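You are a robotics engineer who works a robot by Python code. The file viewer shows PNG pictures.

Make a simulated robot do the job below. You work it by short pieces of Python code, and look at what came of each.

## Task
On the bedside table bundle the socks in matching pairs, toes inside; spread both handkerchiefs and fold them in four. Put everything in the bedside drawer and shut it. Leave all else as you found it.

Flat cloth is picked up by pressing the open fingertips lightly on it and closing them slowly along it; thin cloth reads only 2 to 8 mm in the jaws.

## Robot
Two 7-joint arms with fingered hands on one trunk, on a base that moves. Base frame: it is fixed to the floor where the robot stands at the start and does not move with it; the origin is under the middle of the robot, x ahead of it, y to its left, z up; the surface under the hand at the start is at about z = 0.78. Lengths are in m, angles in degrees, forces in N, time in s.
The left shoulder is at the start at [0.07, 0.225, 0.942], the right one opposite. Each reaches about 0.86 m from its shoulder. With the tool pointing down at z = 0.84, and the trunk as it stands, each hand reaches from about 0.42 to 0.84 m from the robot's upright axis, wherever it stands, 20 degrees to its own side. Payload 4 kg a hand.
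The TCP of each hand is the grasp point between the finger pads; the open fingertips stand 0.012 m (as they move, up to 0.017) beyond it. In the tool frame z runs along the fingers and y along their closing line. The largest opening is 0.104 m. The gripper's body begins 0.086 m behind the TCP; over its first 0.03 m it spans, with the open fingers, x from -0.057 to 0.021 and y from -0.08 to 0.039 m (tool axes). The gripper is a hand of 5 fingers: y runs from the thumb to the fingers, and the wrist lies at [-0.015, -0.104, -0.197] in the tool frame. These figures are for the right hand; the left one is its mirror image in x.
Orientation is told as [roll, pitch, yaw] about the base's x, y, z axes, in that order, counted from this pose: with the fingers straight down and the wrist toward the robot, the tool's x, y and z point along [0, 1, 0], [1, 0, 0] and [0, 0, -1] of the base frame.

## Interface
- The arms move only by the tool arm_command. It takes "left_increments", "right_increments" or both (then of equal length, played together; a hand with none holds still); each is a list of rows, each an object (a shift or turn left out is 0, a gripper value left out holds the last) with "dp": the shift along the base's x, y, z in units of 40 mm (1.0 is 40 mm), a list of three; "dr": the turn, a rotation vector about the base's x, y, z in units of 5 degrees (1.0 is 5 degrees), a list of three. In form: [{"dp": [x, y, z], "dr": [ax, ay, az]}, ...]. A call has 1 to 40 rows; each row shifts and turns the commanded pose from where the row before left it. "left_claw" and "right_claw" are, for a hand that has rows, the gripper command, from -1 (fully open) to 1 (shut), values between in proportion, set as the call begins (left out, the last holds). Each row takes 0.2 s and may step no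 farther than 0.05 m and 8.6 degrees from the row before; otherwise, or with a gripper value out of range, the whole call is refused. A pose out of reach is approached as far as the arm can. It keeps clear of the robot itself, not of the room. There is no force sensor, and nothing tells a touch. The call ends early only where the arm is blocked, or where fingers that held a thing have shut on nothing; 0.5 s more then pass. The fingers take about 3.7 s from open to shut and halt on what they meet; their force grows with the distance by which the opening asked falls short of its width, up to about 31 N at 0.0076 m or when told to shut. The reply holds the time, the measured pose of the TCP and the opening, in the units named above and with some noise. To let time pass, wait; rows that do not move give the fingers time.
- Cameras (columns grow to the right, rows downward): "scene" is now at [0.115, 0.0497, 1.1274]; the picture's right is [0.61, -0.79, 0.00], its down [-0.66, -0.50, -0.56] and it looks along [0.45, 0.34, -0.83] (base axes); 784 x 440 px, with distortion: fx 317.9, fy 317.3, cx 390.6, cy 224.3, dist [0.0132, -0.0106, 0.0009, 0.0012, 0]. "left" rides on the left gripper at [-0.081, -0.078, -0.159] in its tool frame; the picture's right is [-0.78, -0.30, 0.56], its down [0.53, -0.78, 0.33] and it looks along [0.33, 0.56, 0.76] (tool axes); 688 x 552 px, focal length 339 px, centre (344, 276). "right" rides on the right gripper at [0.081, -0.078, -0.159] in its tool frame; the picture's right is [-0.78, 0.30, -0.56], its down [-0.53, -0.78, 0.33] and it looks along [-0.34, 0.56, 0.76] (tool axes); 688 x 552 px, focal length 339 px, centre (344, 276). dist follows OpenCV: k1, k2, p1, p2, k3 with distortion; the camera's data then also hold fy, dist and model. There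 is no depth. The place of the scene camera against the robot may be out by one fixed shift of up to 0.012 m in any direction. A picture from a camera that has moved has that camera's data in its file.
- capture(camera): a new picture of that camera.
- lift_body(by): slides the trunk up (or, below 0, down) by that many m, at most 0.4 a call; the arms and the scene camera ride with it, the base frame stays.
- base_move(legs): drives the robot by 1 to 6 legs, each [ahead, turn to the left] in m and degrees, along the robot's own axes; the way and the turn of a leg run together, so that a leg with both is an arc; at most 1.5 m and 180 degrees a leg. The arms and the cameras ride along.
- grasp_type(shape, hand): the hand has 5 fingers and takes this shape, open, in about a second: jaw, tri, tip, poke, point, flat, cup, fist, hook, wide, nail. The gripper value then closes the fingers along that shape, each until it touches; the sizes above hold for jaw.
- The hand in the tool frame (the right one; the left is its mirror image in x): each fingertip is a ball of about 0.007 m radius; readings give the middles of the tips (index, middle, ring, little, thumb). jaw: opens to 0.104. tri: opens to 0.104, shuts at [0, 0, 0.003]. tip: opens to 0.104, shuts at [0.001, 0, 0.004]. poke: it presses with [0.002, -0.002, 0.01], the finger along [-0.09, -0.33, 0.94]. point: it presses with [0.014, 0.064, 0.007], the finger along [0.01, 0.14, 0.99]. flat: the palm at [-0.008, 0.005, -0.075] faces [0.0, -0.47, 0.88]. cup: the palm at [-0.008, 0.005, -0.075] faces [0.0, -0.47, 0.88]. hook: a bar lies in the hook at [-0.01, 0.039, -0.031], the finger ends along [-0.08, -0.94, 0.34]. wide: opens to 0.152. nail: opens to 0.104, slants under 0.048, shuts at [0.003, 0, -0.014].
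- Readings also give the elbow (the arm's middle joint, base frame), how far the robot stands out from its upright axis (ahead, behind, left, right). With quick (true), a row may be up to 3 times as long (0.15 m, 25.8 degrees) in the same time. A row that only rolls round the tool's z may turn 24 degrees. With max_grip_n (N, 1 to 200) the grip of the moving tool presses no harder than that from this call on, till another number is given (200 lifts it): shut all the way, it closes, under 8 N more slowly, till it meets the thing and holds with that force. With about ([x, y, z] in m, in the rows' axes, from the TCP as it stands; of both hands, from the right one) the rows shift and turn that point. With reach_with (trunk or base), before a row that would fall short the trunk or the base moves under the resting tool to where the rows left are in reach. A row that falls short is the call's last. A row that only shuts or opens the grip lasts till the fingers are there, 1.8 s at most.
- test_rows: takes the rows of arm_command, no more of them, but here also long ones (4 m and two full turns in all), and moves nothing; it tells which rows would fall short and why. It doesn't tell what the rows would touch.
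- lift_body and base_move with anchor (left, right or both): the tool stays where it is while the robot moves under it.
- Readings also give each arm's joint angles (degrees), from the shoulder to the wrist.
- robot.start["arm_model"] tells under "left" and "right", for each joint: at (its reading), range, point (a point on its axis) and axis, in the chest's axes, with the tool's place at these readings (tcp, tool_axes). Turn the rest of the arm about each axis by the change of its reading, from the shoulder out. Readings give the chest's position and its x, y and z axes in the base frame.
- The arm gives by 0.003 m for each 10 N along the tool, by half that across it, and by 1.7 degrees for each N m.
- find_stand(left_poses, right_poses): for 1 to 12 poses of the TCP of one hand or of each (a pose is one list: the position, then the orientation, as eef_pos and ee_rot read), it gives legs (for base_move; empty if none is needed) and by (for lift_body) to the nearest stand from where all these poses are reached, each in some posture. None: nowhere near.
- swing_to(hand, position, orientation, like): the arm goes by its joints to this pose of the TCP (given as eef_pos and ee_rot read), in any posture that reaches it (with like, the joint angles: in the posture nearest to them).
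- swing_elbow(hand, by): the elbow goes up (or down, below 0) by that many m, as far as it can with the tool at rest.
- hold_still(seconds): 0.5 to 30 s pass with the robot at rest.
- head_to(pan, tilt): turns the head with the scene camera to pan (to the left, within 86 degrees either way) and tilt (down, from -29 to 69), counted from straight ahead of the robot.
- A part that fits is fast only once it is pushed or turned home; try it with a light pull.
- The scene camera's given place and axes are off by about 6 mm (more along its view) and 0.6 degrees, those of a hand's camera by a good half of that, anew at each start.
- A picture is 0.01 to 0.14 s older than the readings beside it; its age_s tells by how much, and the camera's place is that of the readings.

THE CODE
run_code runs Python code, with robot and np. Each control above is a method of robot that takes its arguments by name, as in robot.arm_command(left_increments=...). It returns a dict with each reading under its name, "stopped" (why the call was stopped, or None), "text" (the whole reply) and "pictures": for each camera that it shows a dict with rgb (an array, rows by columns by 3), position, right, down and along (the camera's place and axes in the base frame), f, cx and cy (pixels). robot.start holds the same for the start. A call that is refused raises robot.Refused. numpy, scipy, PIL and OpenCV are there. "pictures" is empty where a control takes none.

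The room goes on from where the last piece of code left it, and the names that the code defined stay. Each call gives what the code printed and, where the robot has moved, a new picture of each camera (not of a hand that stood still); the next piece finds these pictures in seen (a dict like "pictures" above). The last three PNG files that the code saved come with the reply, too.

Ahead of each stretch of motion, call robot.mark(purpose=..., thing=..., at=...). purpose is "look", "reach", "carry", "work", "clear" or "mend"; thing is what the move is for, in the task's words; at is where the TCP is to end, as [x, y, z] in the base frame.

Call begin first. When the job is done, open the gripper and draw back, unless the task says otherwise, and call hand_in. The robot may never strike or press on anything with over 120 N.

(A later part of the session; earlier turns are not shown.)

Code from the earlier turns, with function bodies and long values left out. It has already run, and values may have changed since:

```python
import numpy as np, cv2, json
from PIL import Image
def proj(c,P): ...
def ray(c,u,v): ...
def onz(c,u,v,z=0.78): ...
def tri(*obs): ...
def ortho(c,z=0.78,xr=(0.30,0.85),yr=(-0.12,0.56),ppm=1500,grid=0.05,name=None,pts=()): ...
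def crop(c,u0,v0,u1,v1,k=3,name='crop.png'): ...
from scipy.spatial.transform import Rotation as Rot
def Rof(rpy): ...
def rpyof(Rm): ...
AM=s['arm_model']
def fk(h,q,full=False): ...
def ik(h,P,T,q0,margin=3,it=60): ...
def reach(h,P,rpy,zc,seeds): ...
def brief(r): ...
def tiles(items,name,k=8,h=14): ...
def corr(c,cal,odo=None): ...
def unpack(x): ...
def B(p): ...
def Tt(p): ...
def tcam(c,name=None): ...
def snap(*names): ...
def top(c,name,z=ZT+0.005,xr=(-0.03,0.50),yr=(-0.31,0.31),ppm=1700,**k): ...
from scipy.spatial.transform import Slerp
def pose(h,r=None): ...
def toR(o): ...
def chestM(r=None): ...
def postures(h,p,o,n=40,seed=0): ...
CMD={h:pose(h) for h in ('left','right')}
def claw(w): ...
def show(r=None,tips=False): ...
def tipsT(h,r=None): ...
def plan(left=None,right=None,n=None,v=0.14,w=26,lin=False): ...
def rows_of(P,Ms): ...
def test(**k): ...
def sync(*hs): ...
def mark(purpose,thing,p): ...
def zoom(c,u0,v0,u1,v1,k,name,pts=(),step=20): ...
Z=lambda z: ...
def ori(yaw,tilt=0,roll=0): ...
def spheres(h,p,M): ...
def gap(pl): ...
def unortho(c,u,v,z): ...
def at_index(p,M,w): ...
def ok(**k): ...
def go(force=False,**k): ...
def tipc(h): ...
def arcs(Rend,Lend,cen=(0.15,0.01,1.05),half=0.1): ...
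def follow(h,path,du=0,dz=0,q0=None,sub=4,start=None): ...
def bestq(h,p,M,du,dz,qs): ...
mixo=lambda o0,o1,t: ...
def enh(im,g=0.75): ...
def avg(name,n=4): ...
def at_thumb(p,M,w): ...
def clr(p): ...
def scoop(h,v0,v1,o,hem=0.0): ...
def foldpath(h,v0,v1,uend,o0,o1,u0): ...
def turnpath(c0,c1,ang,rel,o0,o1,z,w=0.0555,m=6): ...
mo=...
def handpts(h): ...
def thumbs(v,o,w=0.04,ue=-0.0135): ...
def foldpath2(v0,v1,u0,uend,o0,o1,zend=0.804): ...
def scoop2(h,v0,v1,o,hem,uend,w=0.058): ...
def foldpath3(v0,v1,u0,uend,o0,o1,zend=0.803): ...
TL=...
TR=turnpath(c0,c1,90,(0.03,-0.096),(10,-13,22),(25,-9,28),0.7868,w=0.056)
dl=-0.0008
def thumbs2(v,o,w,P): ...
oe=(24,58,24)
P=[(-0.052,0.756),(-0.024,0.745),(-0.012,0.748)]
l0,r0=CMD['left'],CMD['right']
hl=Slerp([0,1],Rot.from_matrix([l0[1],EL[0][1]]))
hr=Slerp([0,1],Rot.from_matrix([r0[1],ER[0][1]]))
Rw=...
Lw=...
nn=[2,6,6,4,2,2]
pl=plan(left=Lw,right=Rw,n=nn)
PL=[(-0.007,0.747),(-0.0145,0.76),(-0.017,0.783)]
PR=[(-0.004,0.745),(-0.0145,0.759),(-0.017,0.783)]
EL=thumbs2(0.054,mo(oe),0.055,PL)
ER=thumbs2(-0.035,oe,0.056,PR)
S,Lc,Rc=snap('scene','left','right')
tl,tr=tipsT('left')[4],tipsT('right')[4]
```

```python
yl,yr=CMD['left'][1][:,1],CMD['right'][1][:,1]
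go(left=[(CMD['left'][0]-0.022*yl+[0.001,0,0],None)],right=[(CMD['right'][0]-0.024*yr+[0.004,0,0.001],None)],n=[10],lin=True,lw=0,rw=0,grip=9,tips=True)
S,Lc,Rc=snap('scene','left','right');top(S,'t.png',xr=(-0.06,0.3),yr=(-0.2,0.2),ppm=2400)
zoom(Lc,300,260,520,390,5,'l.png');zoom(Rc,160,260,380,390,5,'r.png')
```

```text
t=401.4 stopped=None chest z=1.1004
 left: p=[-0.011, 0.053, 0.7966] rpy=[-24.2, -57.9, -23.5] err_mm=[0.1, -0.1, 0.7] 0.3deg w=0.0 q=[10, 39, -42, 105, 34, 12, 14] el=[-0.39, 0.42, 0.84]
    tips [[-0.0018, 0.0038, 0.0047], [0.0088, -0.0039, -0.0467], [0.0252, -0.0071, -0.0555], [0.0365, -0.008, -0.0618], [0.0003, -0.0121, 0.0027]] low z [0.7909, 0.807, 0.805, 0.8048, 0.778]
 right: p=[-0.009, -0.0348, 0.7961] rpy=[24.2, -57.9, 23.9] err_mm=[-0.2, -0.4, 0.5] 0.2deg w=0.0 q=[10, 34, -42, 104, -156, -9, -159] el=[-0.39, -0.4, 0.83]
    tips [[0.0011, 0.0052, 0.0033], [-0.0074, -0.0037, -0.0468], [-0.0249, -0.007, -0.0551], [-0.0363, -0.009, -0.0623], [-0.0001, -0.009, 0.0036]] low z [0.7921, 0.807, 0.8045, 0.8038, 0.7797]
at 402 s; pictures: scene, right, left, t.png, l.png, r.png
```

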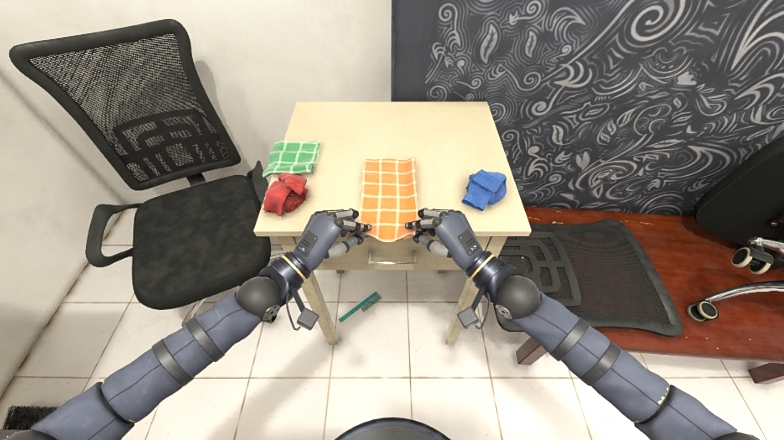

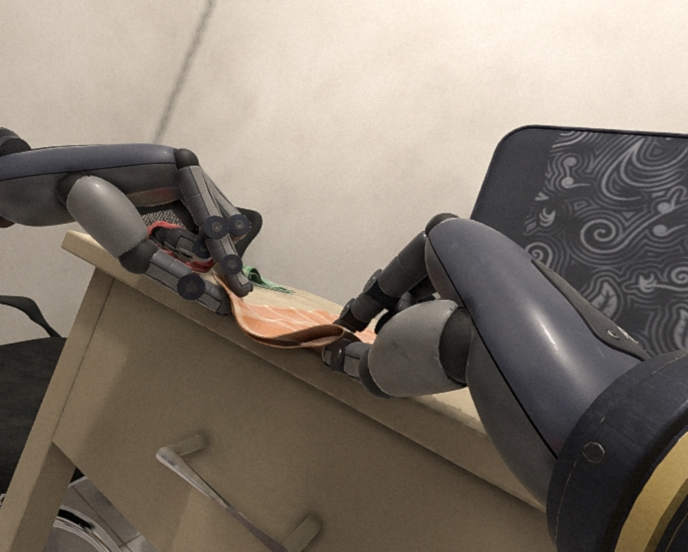

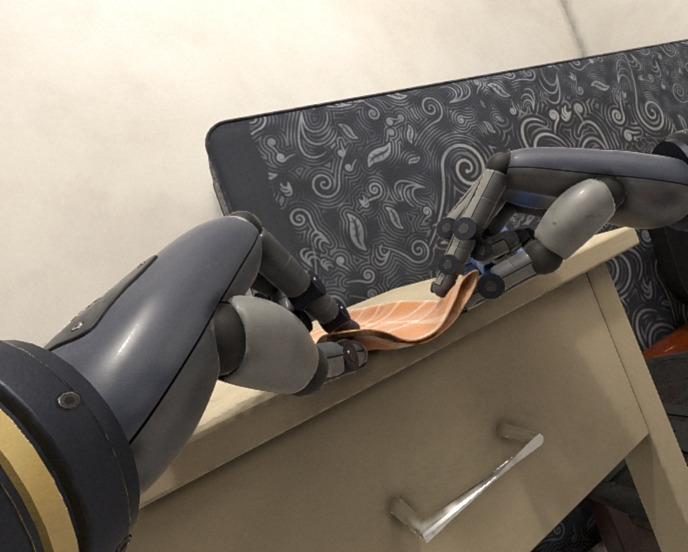

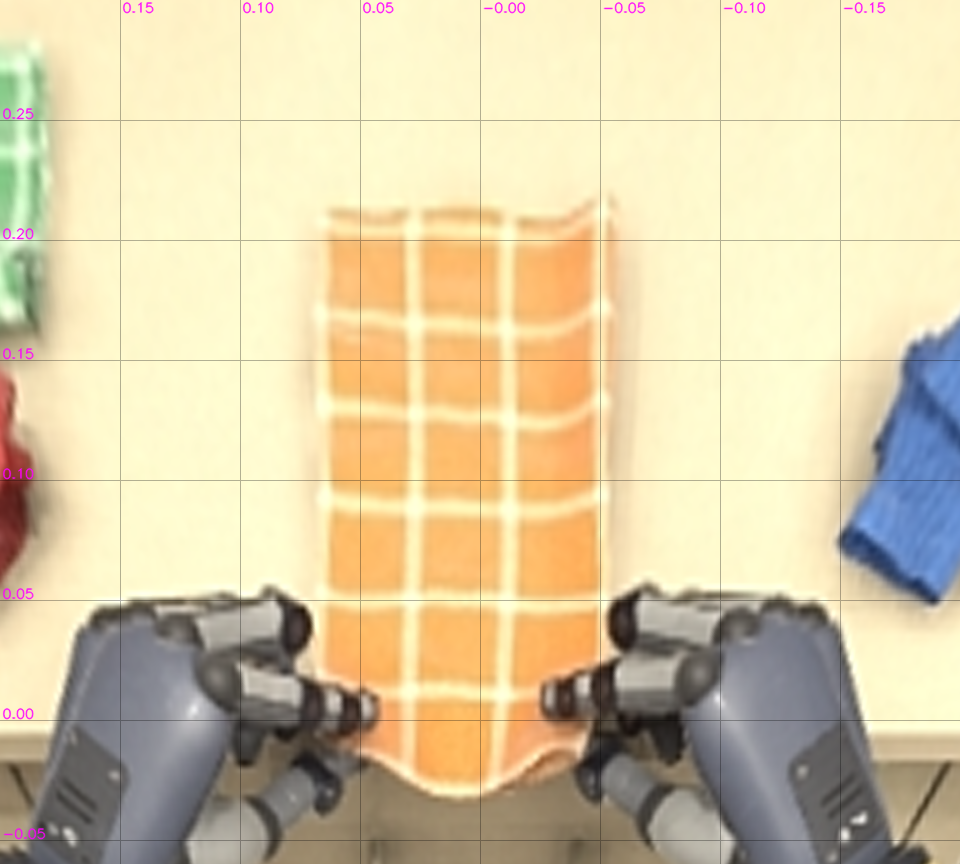

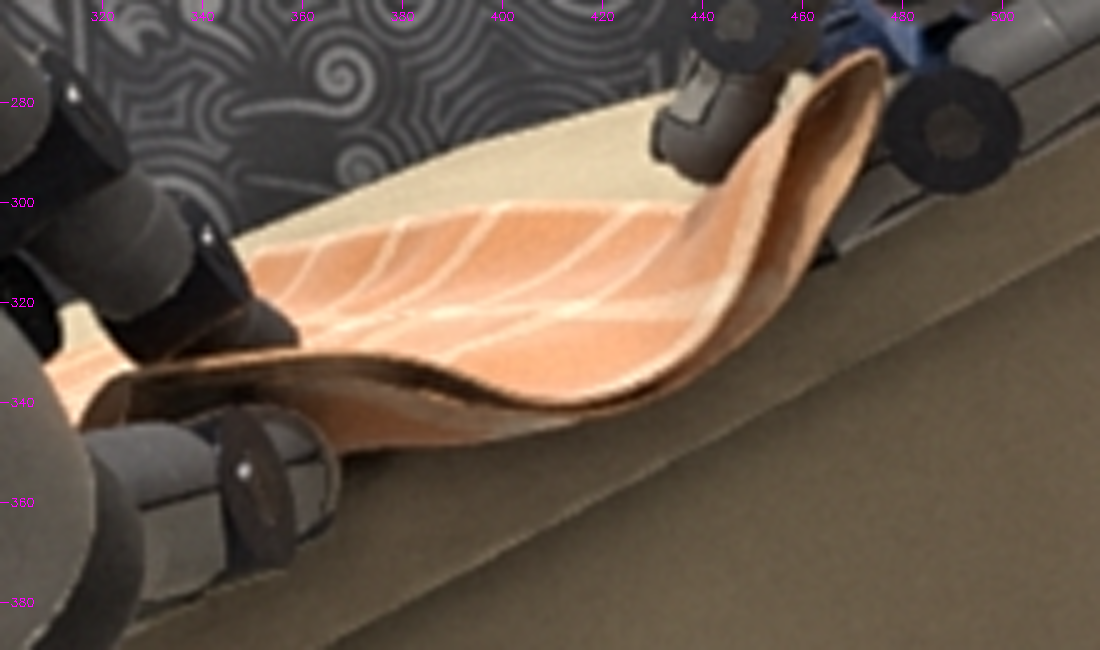

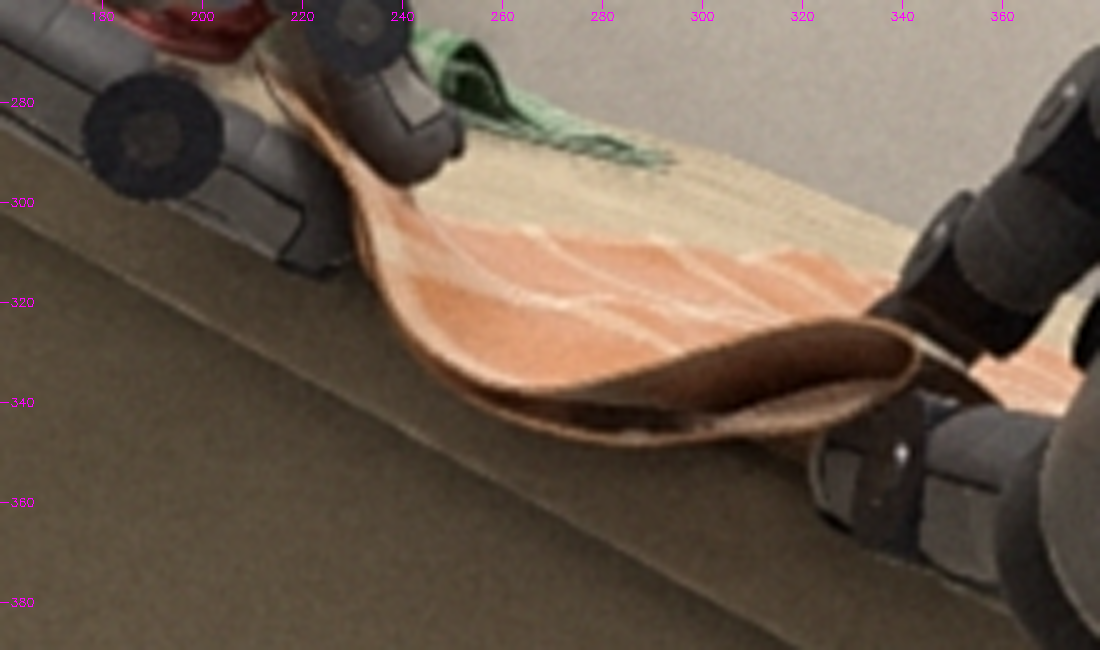

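```python
snap('scene','left','right')
show()
top(seen['scene'] if False else robot.capture(camera='scene')['pictures']['scene'],'t.png') if False else None
```

```text
t=401.4 stopped=None chest z=1.1004
 left: p=[-0.011, 0.053, 0.7966] rpy=[-24.2, -57.9, -23.5] err_mm=[0.1, -0.1, 0.7] 0.3deg w=0.0 q=[10, 39, -42, 105, 34, 12, 14] el=[-0.39, 0.42, 0.84]
 right: p=[-0.009, -0.0348, 0.7961] rpy=[24.2, -57.9, 23.9] err_mm=[-0.2, -0.4, 0.5] 0.2deg w=0.0 q=[10, 34, -42, 104, -156, -9, -159] el=[-0.39, -0.4, 0.83]
at 402 s; pictures: none, as the robot has not moved
```

```python
c=avg('scene',4)
Image.fromarray(c['rgb']).resize((1568,880),Image.BICUBIC).save('s.png')
top(c,'t.png')
```

```text
at 402 s; pictures: s.png, t.png
```

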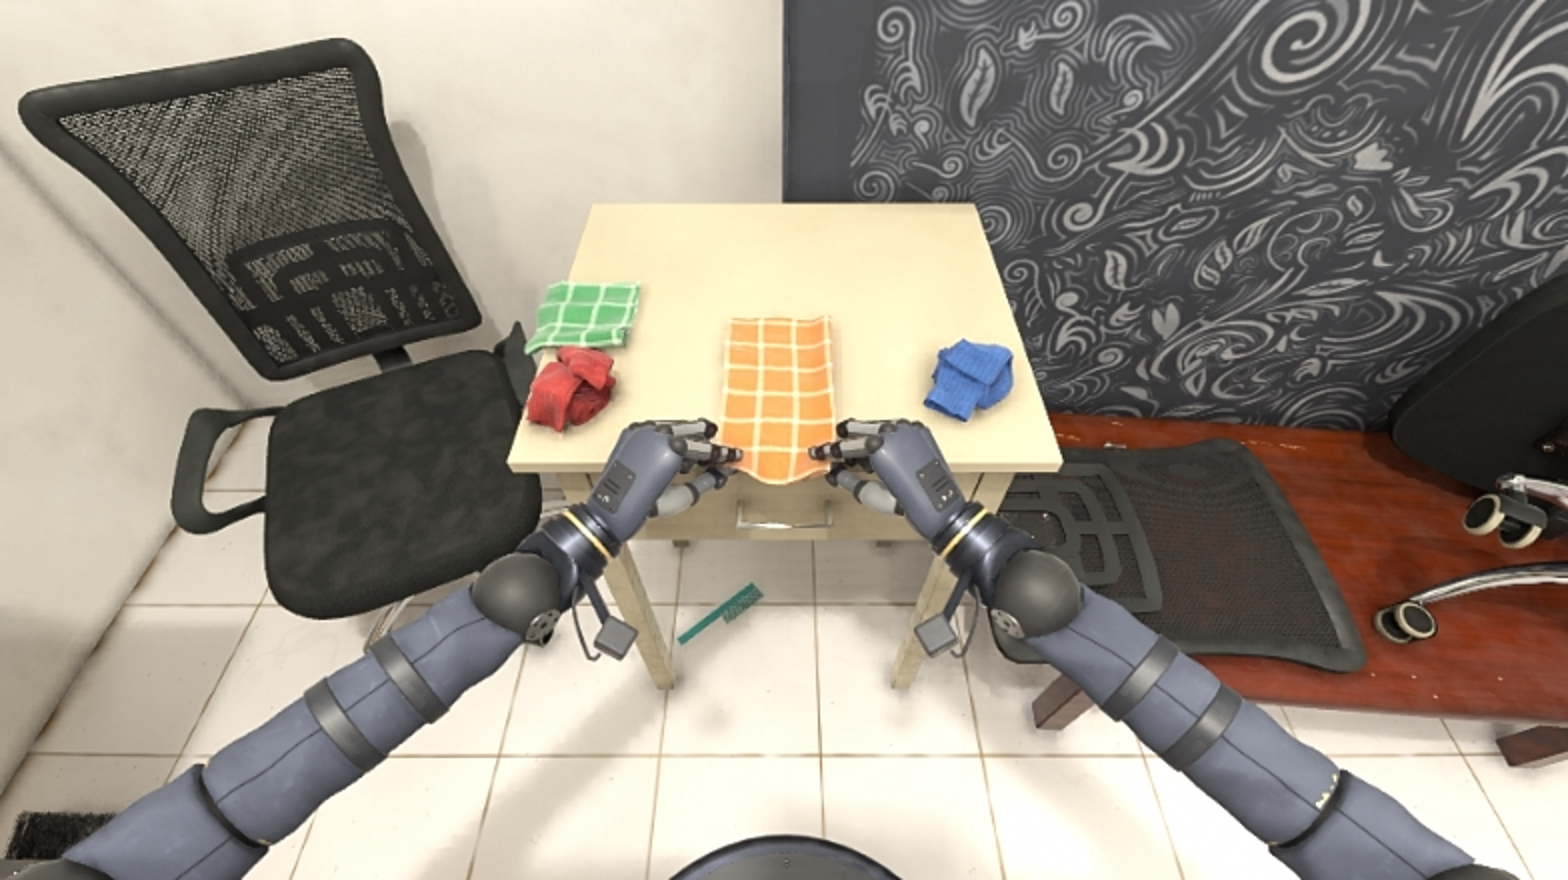

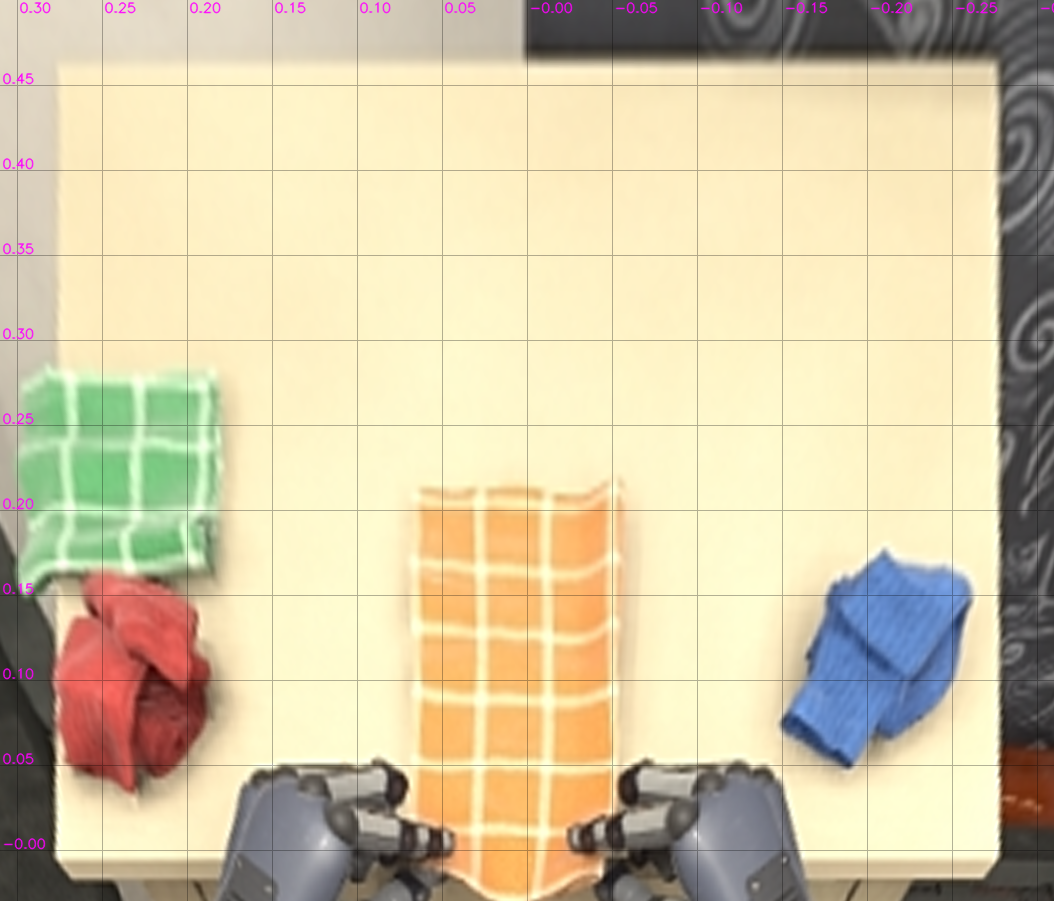

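```python
of=(0,-22,36)
FL=foldpath2(0.053,0.056,-0.011,0.193,mo(oe),mo(of)); FR=foldpath2(-0.035,-0.040,-0.009,0.193,oe,of)
print(ok(left=FL,right=FR,n=[3,4,4,4,5]))
for h in ('left','right'):
    c=avg(h,3); Image.fromarray(enh(c['rgb'])).resize((1032,828),Image.BICUBIC).save(h+'.png')
```

```text
(True, 'every row is in reach', np.float64(0.055))
at 402 s; pictures: scene, left.png, right.png
```

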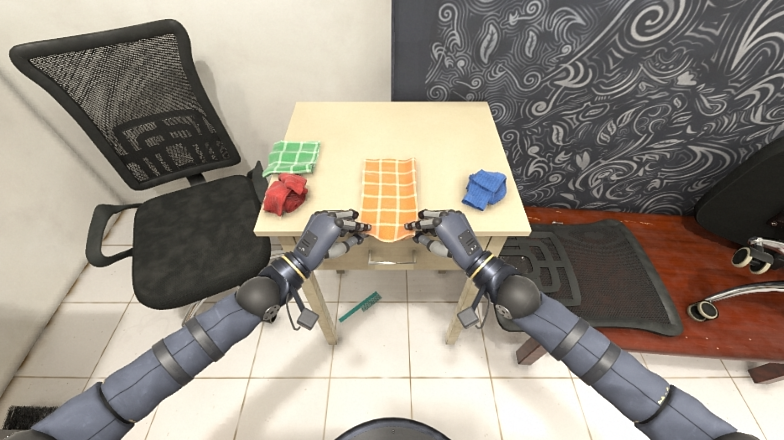

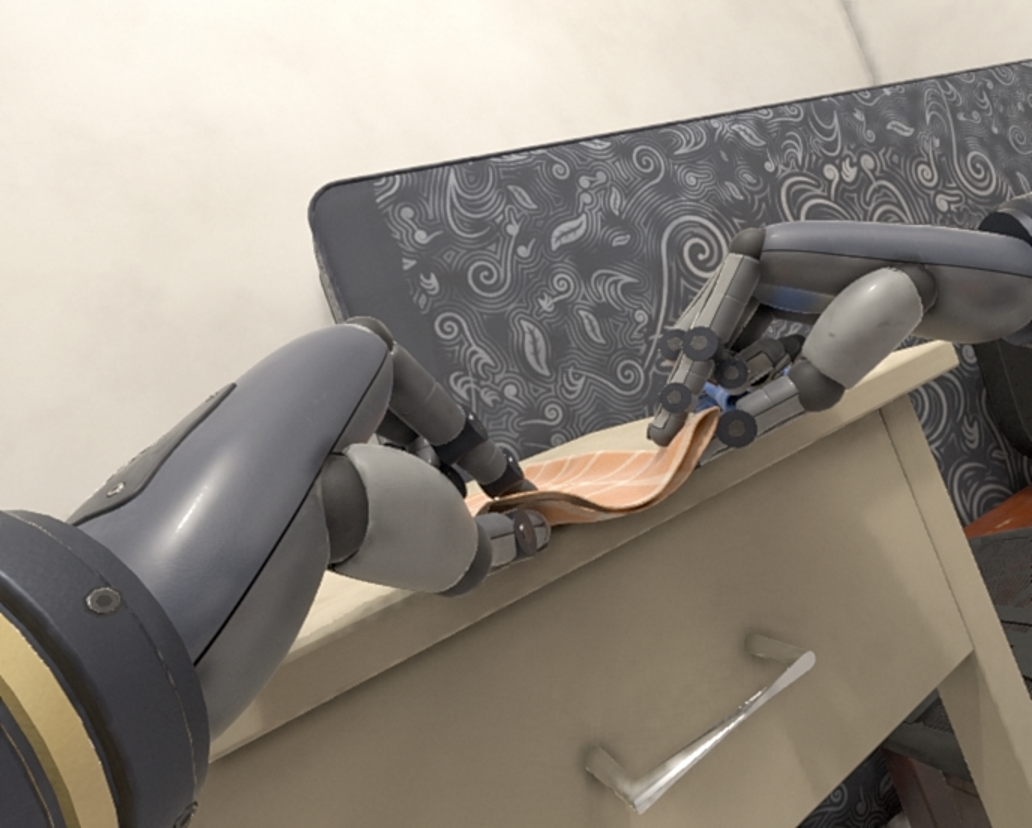

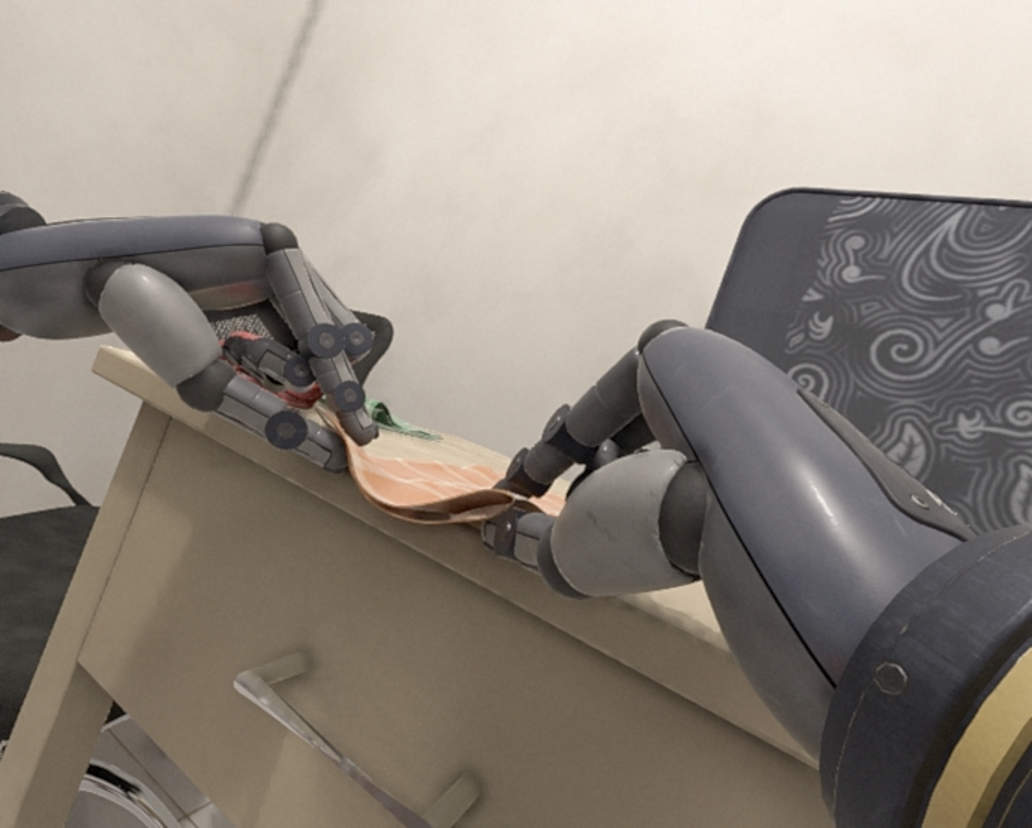

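```python
FL=foldpath2(0.053,0.056,-0.011,0.193,mo(oe),mo(of)); FR=foldpath2(-0.035,-0.042,-0.009,0.193,oe,of)
mark('work','orange handkerchief',FR[-1][0])
go(left=FL,right=FR,n=[3,4,4,4,5])
c=avg('scene',4); zoom(c,320,110,460,230,7,'z.png')
for h in ('left','right'):
    c=avg(h,3); Image.fromarray(enh(c['rgb'])).resize((1032,828),Image.BICUBIC).save(h+'.png')
```

```text
t=406.5 stopped=None chest z=1.101
 left: p=[0.1931, 0.0556, 0.8045] rpy=[-36.1, 21.9, 0.2] err_mm=[0.1, -0.4, 0.5] 0.2deg w=0.0 q=[63, 6, -30, 38, 53, -71, 29] el=[-0.15, 0.24, 0.97]
 right: p=[0.1928, -0.0415, 0.8045] rpy=[36.0, 21.8, 0.2] err_mm=[-0.2, 0.5, 0.5] 0.3deg w=0.0 q=[66, 4, -37, 34, -121, 68, -150] el=[-0.15, -0.24, 0.98]
at 406 s; pictures: scene, right, left, z.png, left.png, right.png
```

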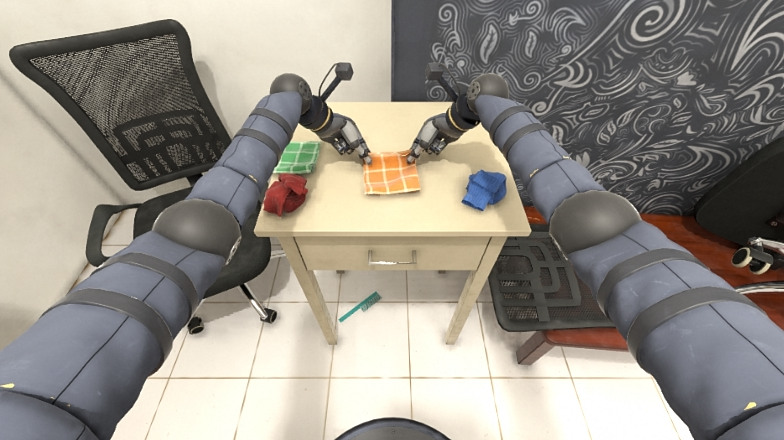

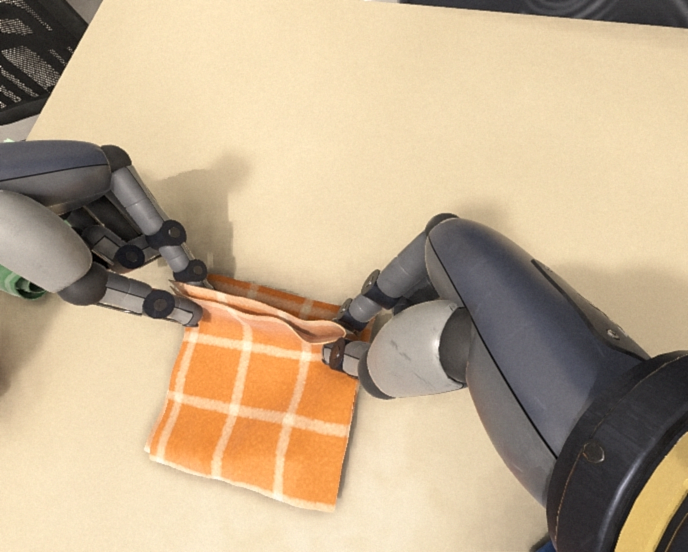

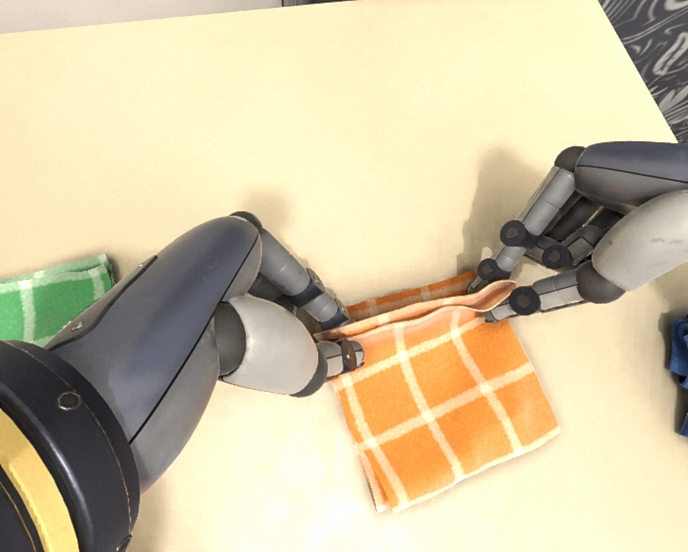

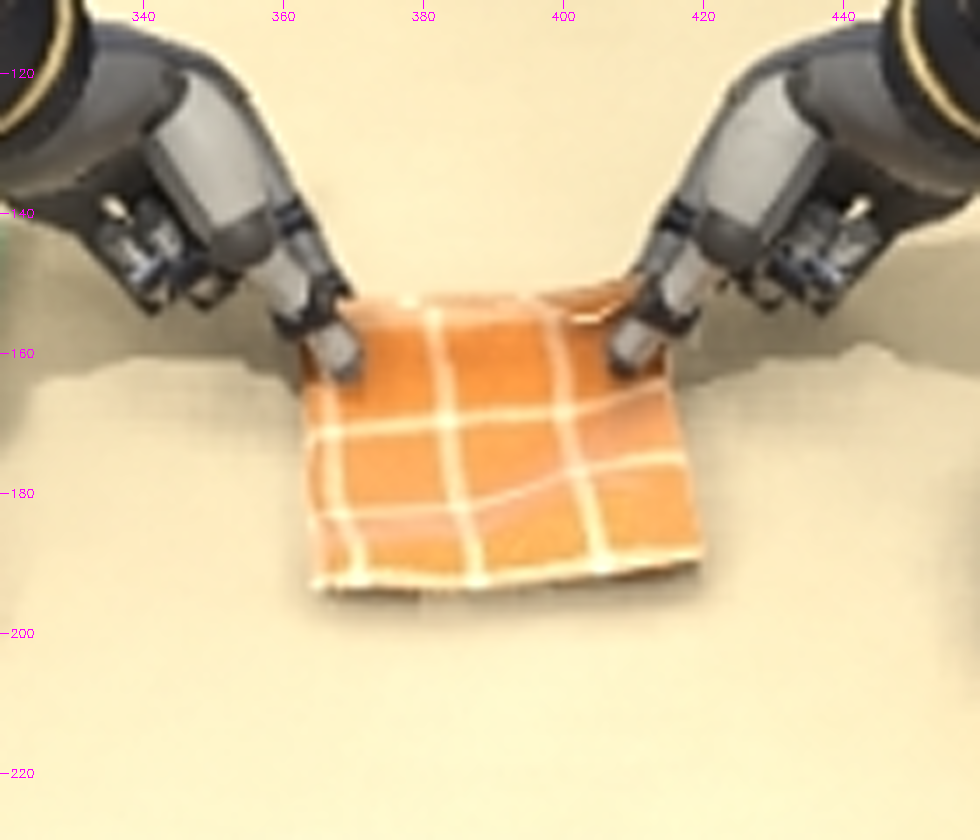

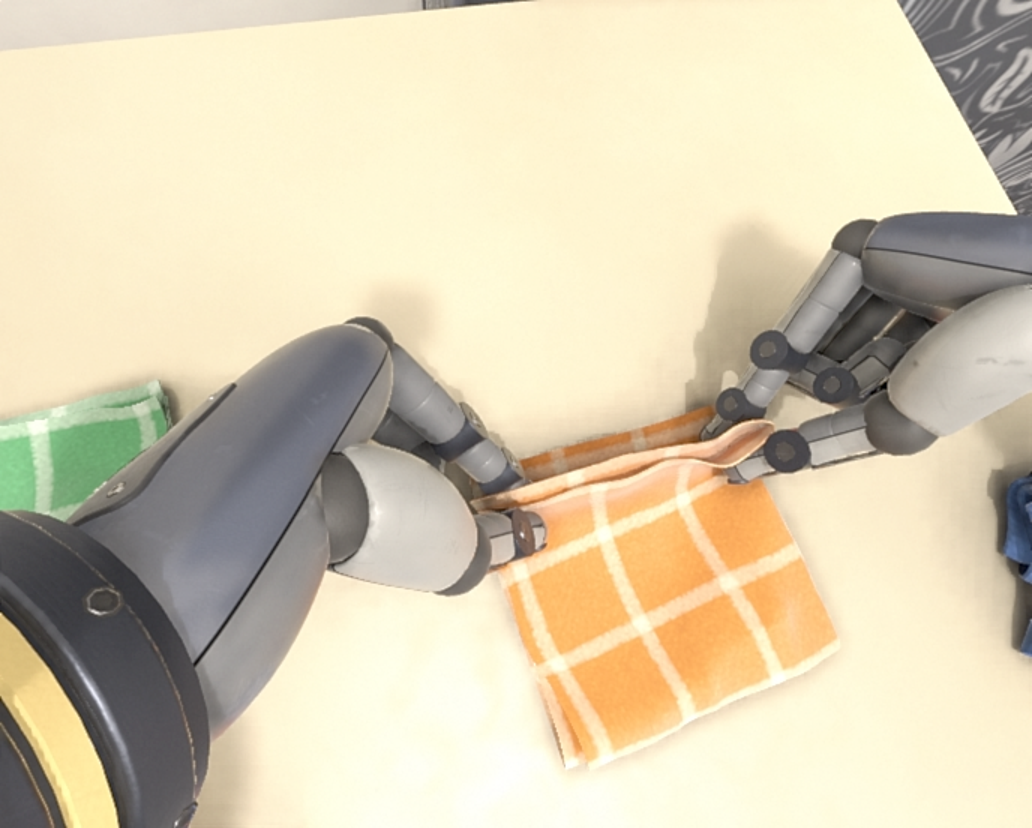

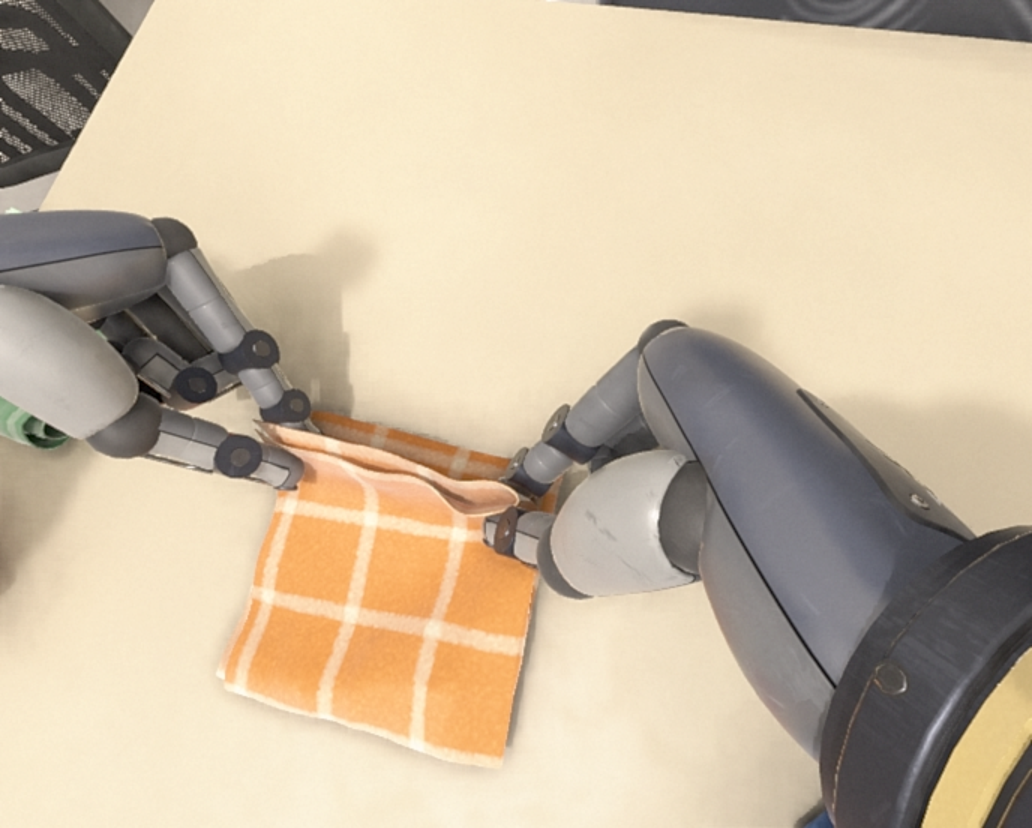

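```python
cl=avg('left',3); cr=avg('right',3)
a=top(cl,None,z=0.784,xr=(0.04,0.26),yr=(-0.09,0.11),ppm=3000,grid=0.02)
b=top(cr,None,z=0.784,xr=(0.04,0.26),yr=(-0.09,0.11),ppm=3000,grid=0.02)
Image.fromarray(np.hstack([a,b])).save('t.png')
print(tipsT('left'),tipsT('right'))
```

```text
[[0.19562804 0.0514164  0.80054316]
 [0.20646345 0.0973971  0.84392265]
 [0.20286159 0.11447574 0.84152336]
 [0.20148497 0.12669441 0.83872533]
 [0.18229076 0.0539793  0.80572375]] [[ 0.19649061 -0.03644657  0.80013948]
 [ 0.20661093 -0.08249303  0.84502671]
 [ 0.2035405  -0.0994586   0.84099413]
 [ 0.20086926 -0.11317173  0.84040717]
 [ 0.18472032 -0.03810583  0.80597446]]
at 406 s; pictures: t.png
```

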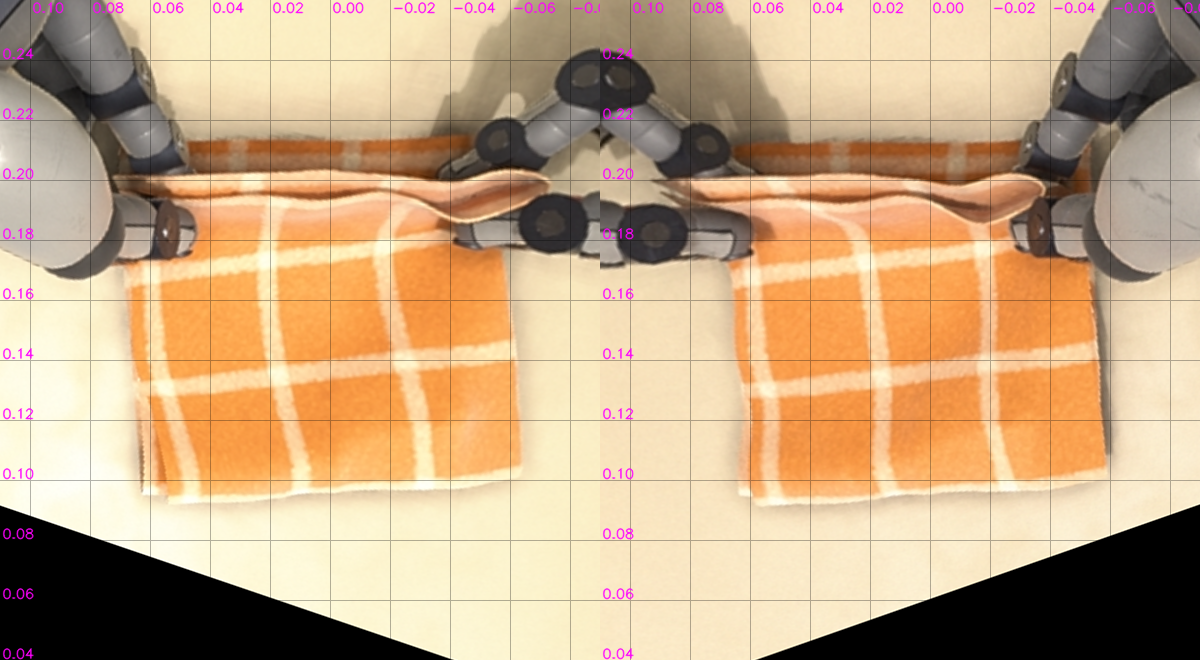

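```python
print(AM['left']['range'],AM['right']['range'])
def rel(v,o_list,sg):
    P=[]
    for (u,z,dv),o in o_list:
        M=ori(*(o if sg>0 else mo(o))); P.append((at_thumb((u,v-sg*dv,z),M,0.055),M))
    return P
S=[((0.186,0.804,0),(0,-6,36)),((0.206,0.803,0),(0,-5,36)),((0.19,0.84,0.03),(0,-2,28))]
RL=rel(0.054,S,-1); RR=rel(-0.039,S,1)
print([p.round(3) for p,_ in RL],[p.round(3) for p,_ in RR])
print(ok(left=RL,right=RR,n=[10,3,4]))
```

```text
[[-66.0, 170.0], [-23.0, 147.0], [-147.0, 147.0], [2.0, 144.0], [-164.0, 164.0], [-115.0, 115.0], [-172.0, 172.0]] [[-66.0, 170.0], [-23.0, 147.0], [-147.0, 147.0], [2.0, 144.0], [-164.0, 164.0], [-115.0, 115.0], [-172.0, 172.0]]
[array([0.222, 0.056, 0.803]), array([0.242, 0.056, 0.802]), array([0.226, 0.085, 0.841])] [array([ 0.222, -0.041,  0.803]), array([ 0.242, -0.041,  0.802]), array([ 0.226, -0.07 ,  0.841])]
(True, 'every row is in reach', np.float64(0.062))
at 406 s; pictures: scene
```

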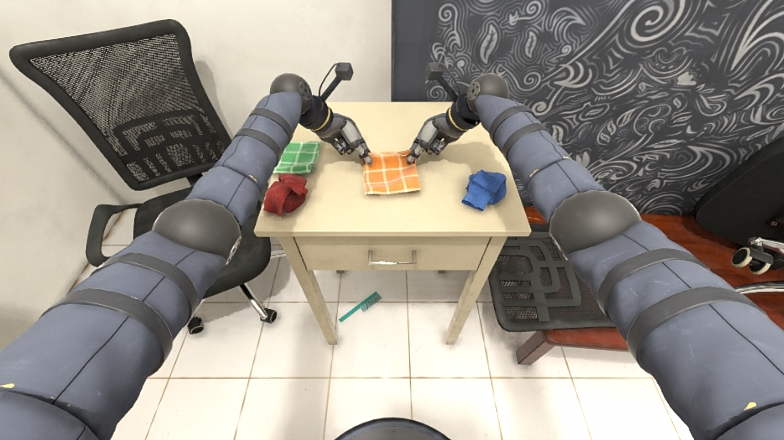

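```python
mark('clear','orange handkerchief',RR[-1][0])
go(left=RL,right=RR,n=[10,3,4],lw=0.055,rw=0.055,grip=200)
cl=avg('left',3); cr=avg('right',3)
a=top(cl,None,z=0.786,xr=(0.04,0.26),yr=(-0.09,0.11),ppm=3000,grid=0.02)
b=top(cr,None,z=0.786,xr=(0.04,0.26),yr=(-0.09,0.11),ppm=3000,grid=0.02)
Image.fromarray(np.hstack([a,b])).save('t.png')
c=avg('scene',4); zoom(c,320,110,460,230,7,'z.png')
```

```text
t=410.4 stopped=None chest z=1.1006
 left: p=[0.2252, 0.0854, 0.8408] rpy=[-27.9, 2.0, -0.1] err_mm=[-0.4, -0.0, -0.6] 0.2deg w=0.0549 q=[59, 12, -32, 54, 45, -63, 27] el=[-0.17, 0.28, 0.95]
 right: p=[0.2255, -0.0706, 0.841] rpy=[28.0, 1.8, -0.3] err_mm=[-0.0, -0.2, -0.4] 0.4deg w=0.0553 q=[64, 13, -45, 52, -128, 57, -147] el=[-0.16, -0.29, 0.97]
at 410 s; pictures: scene, right, left, t.png, z.png
```

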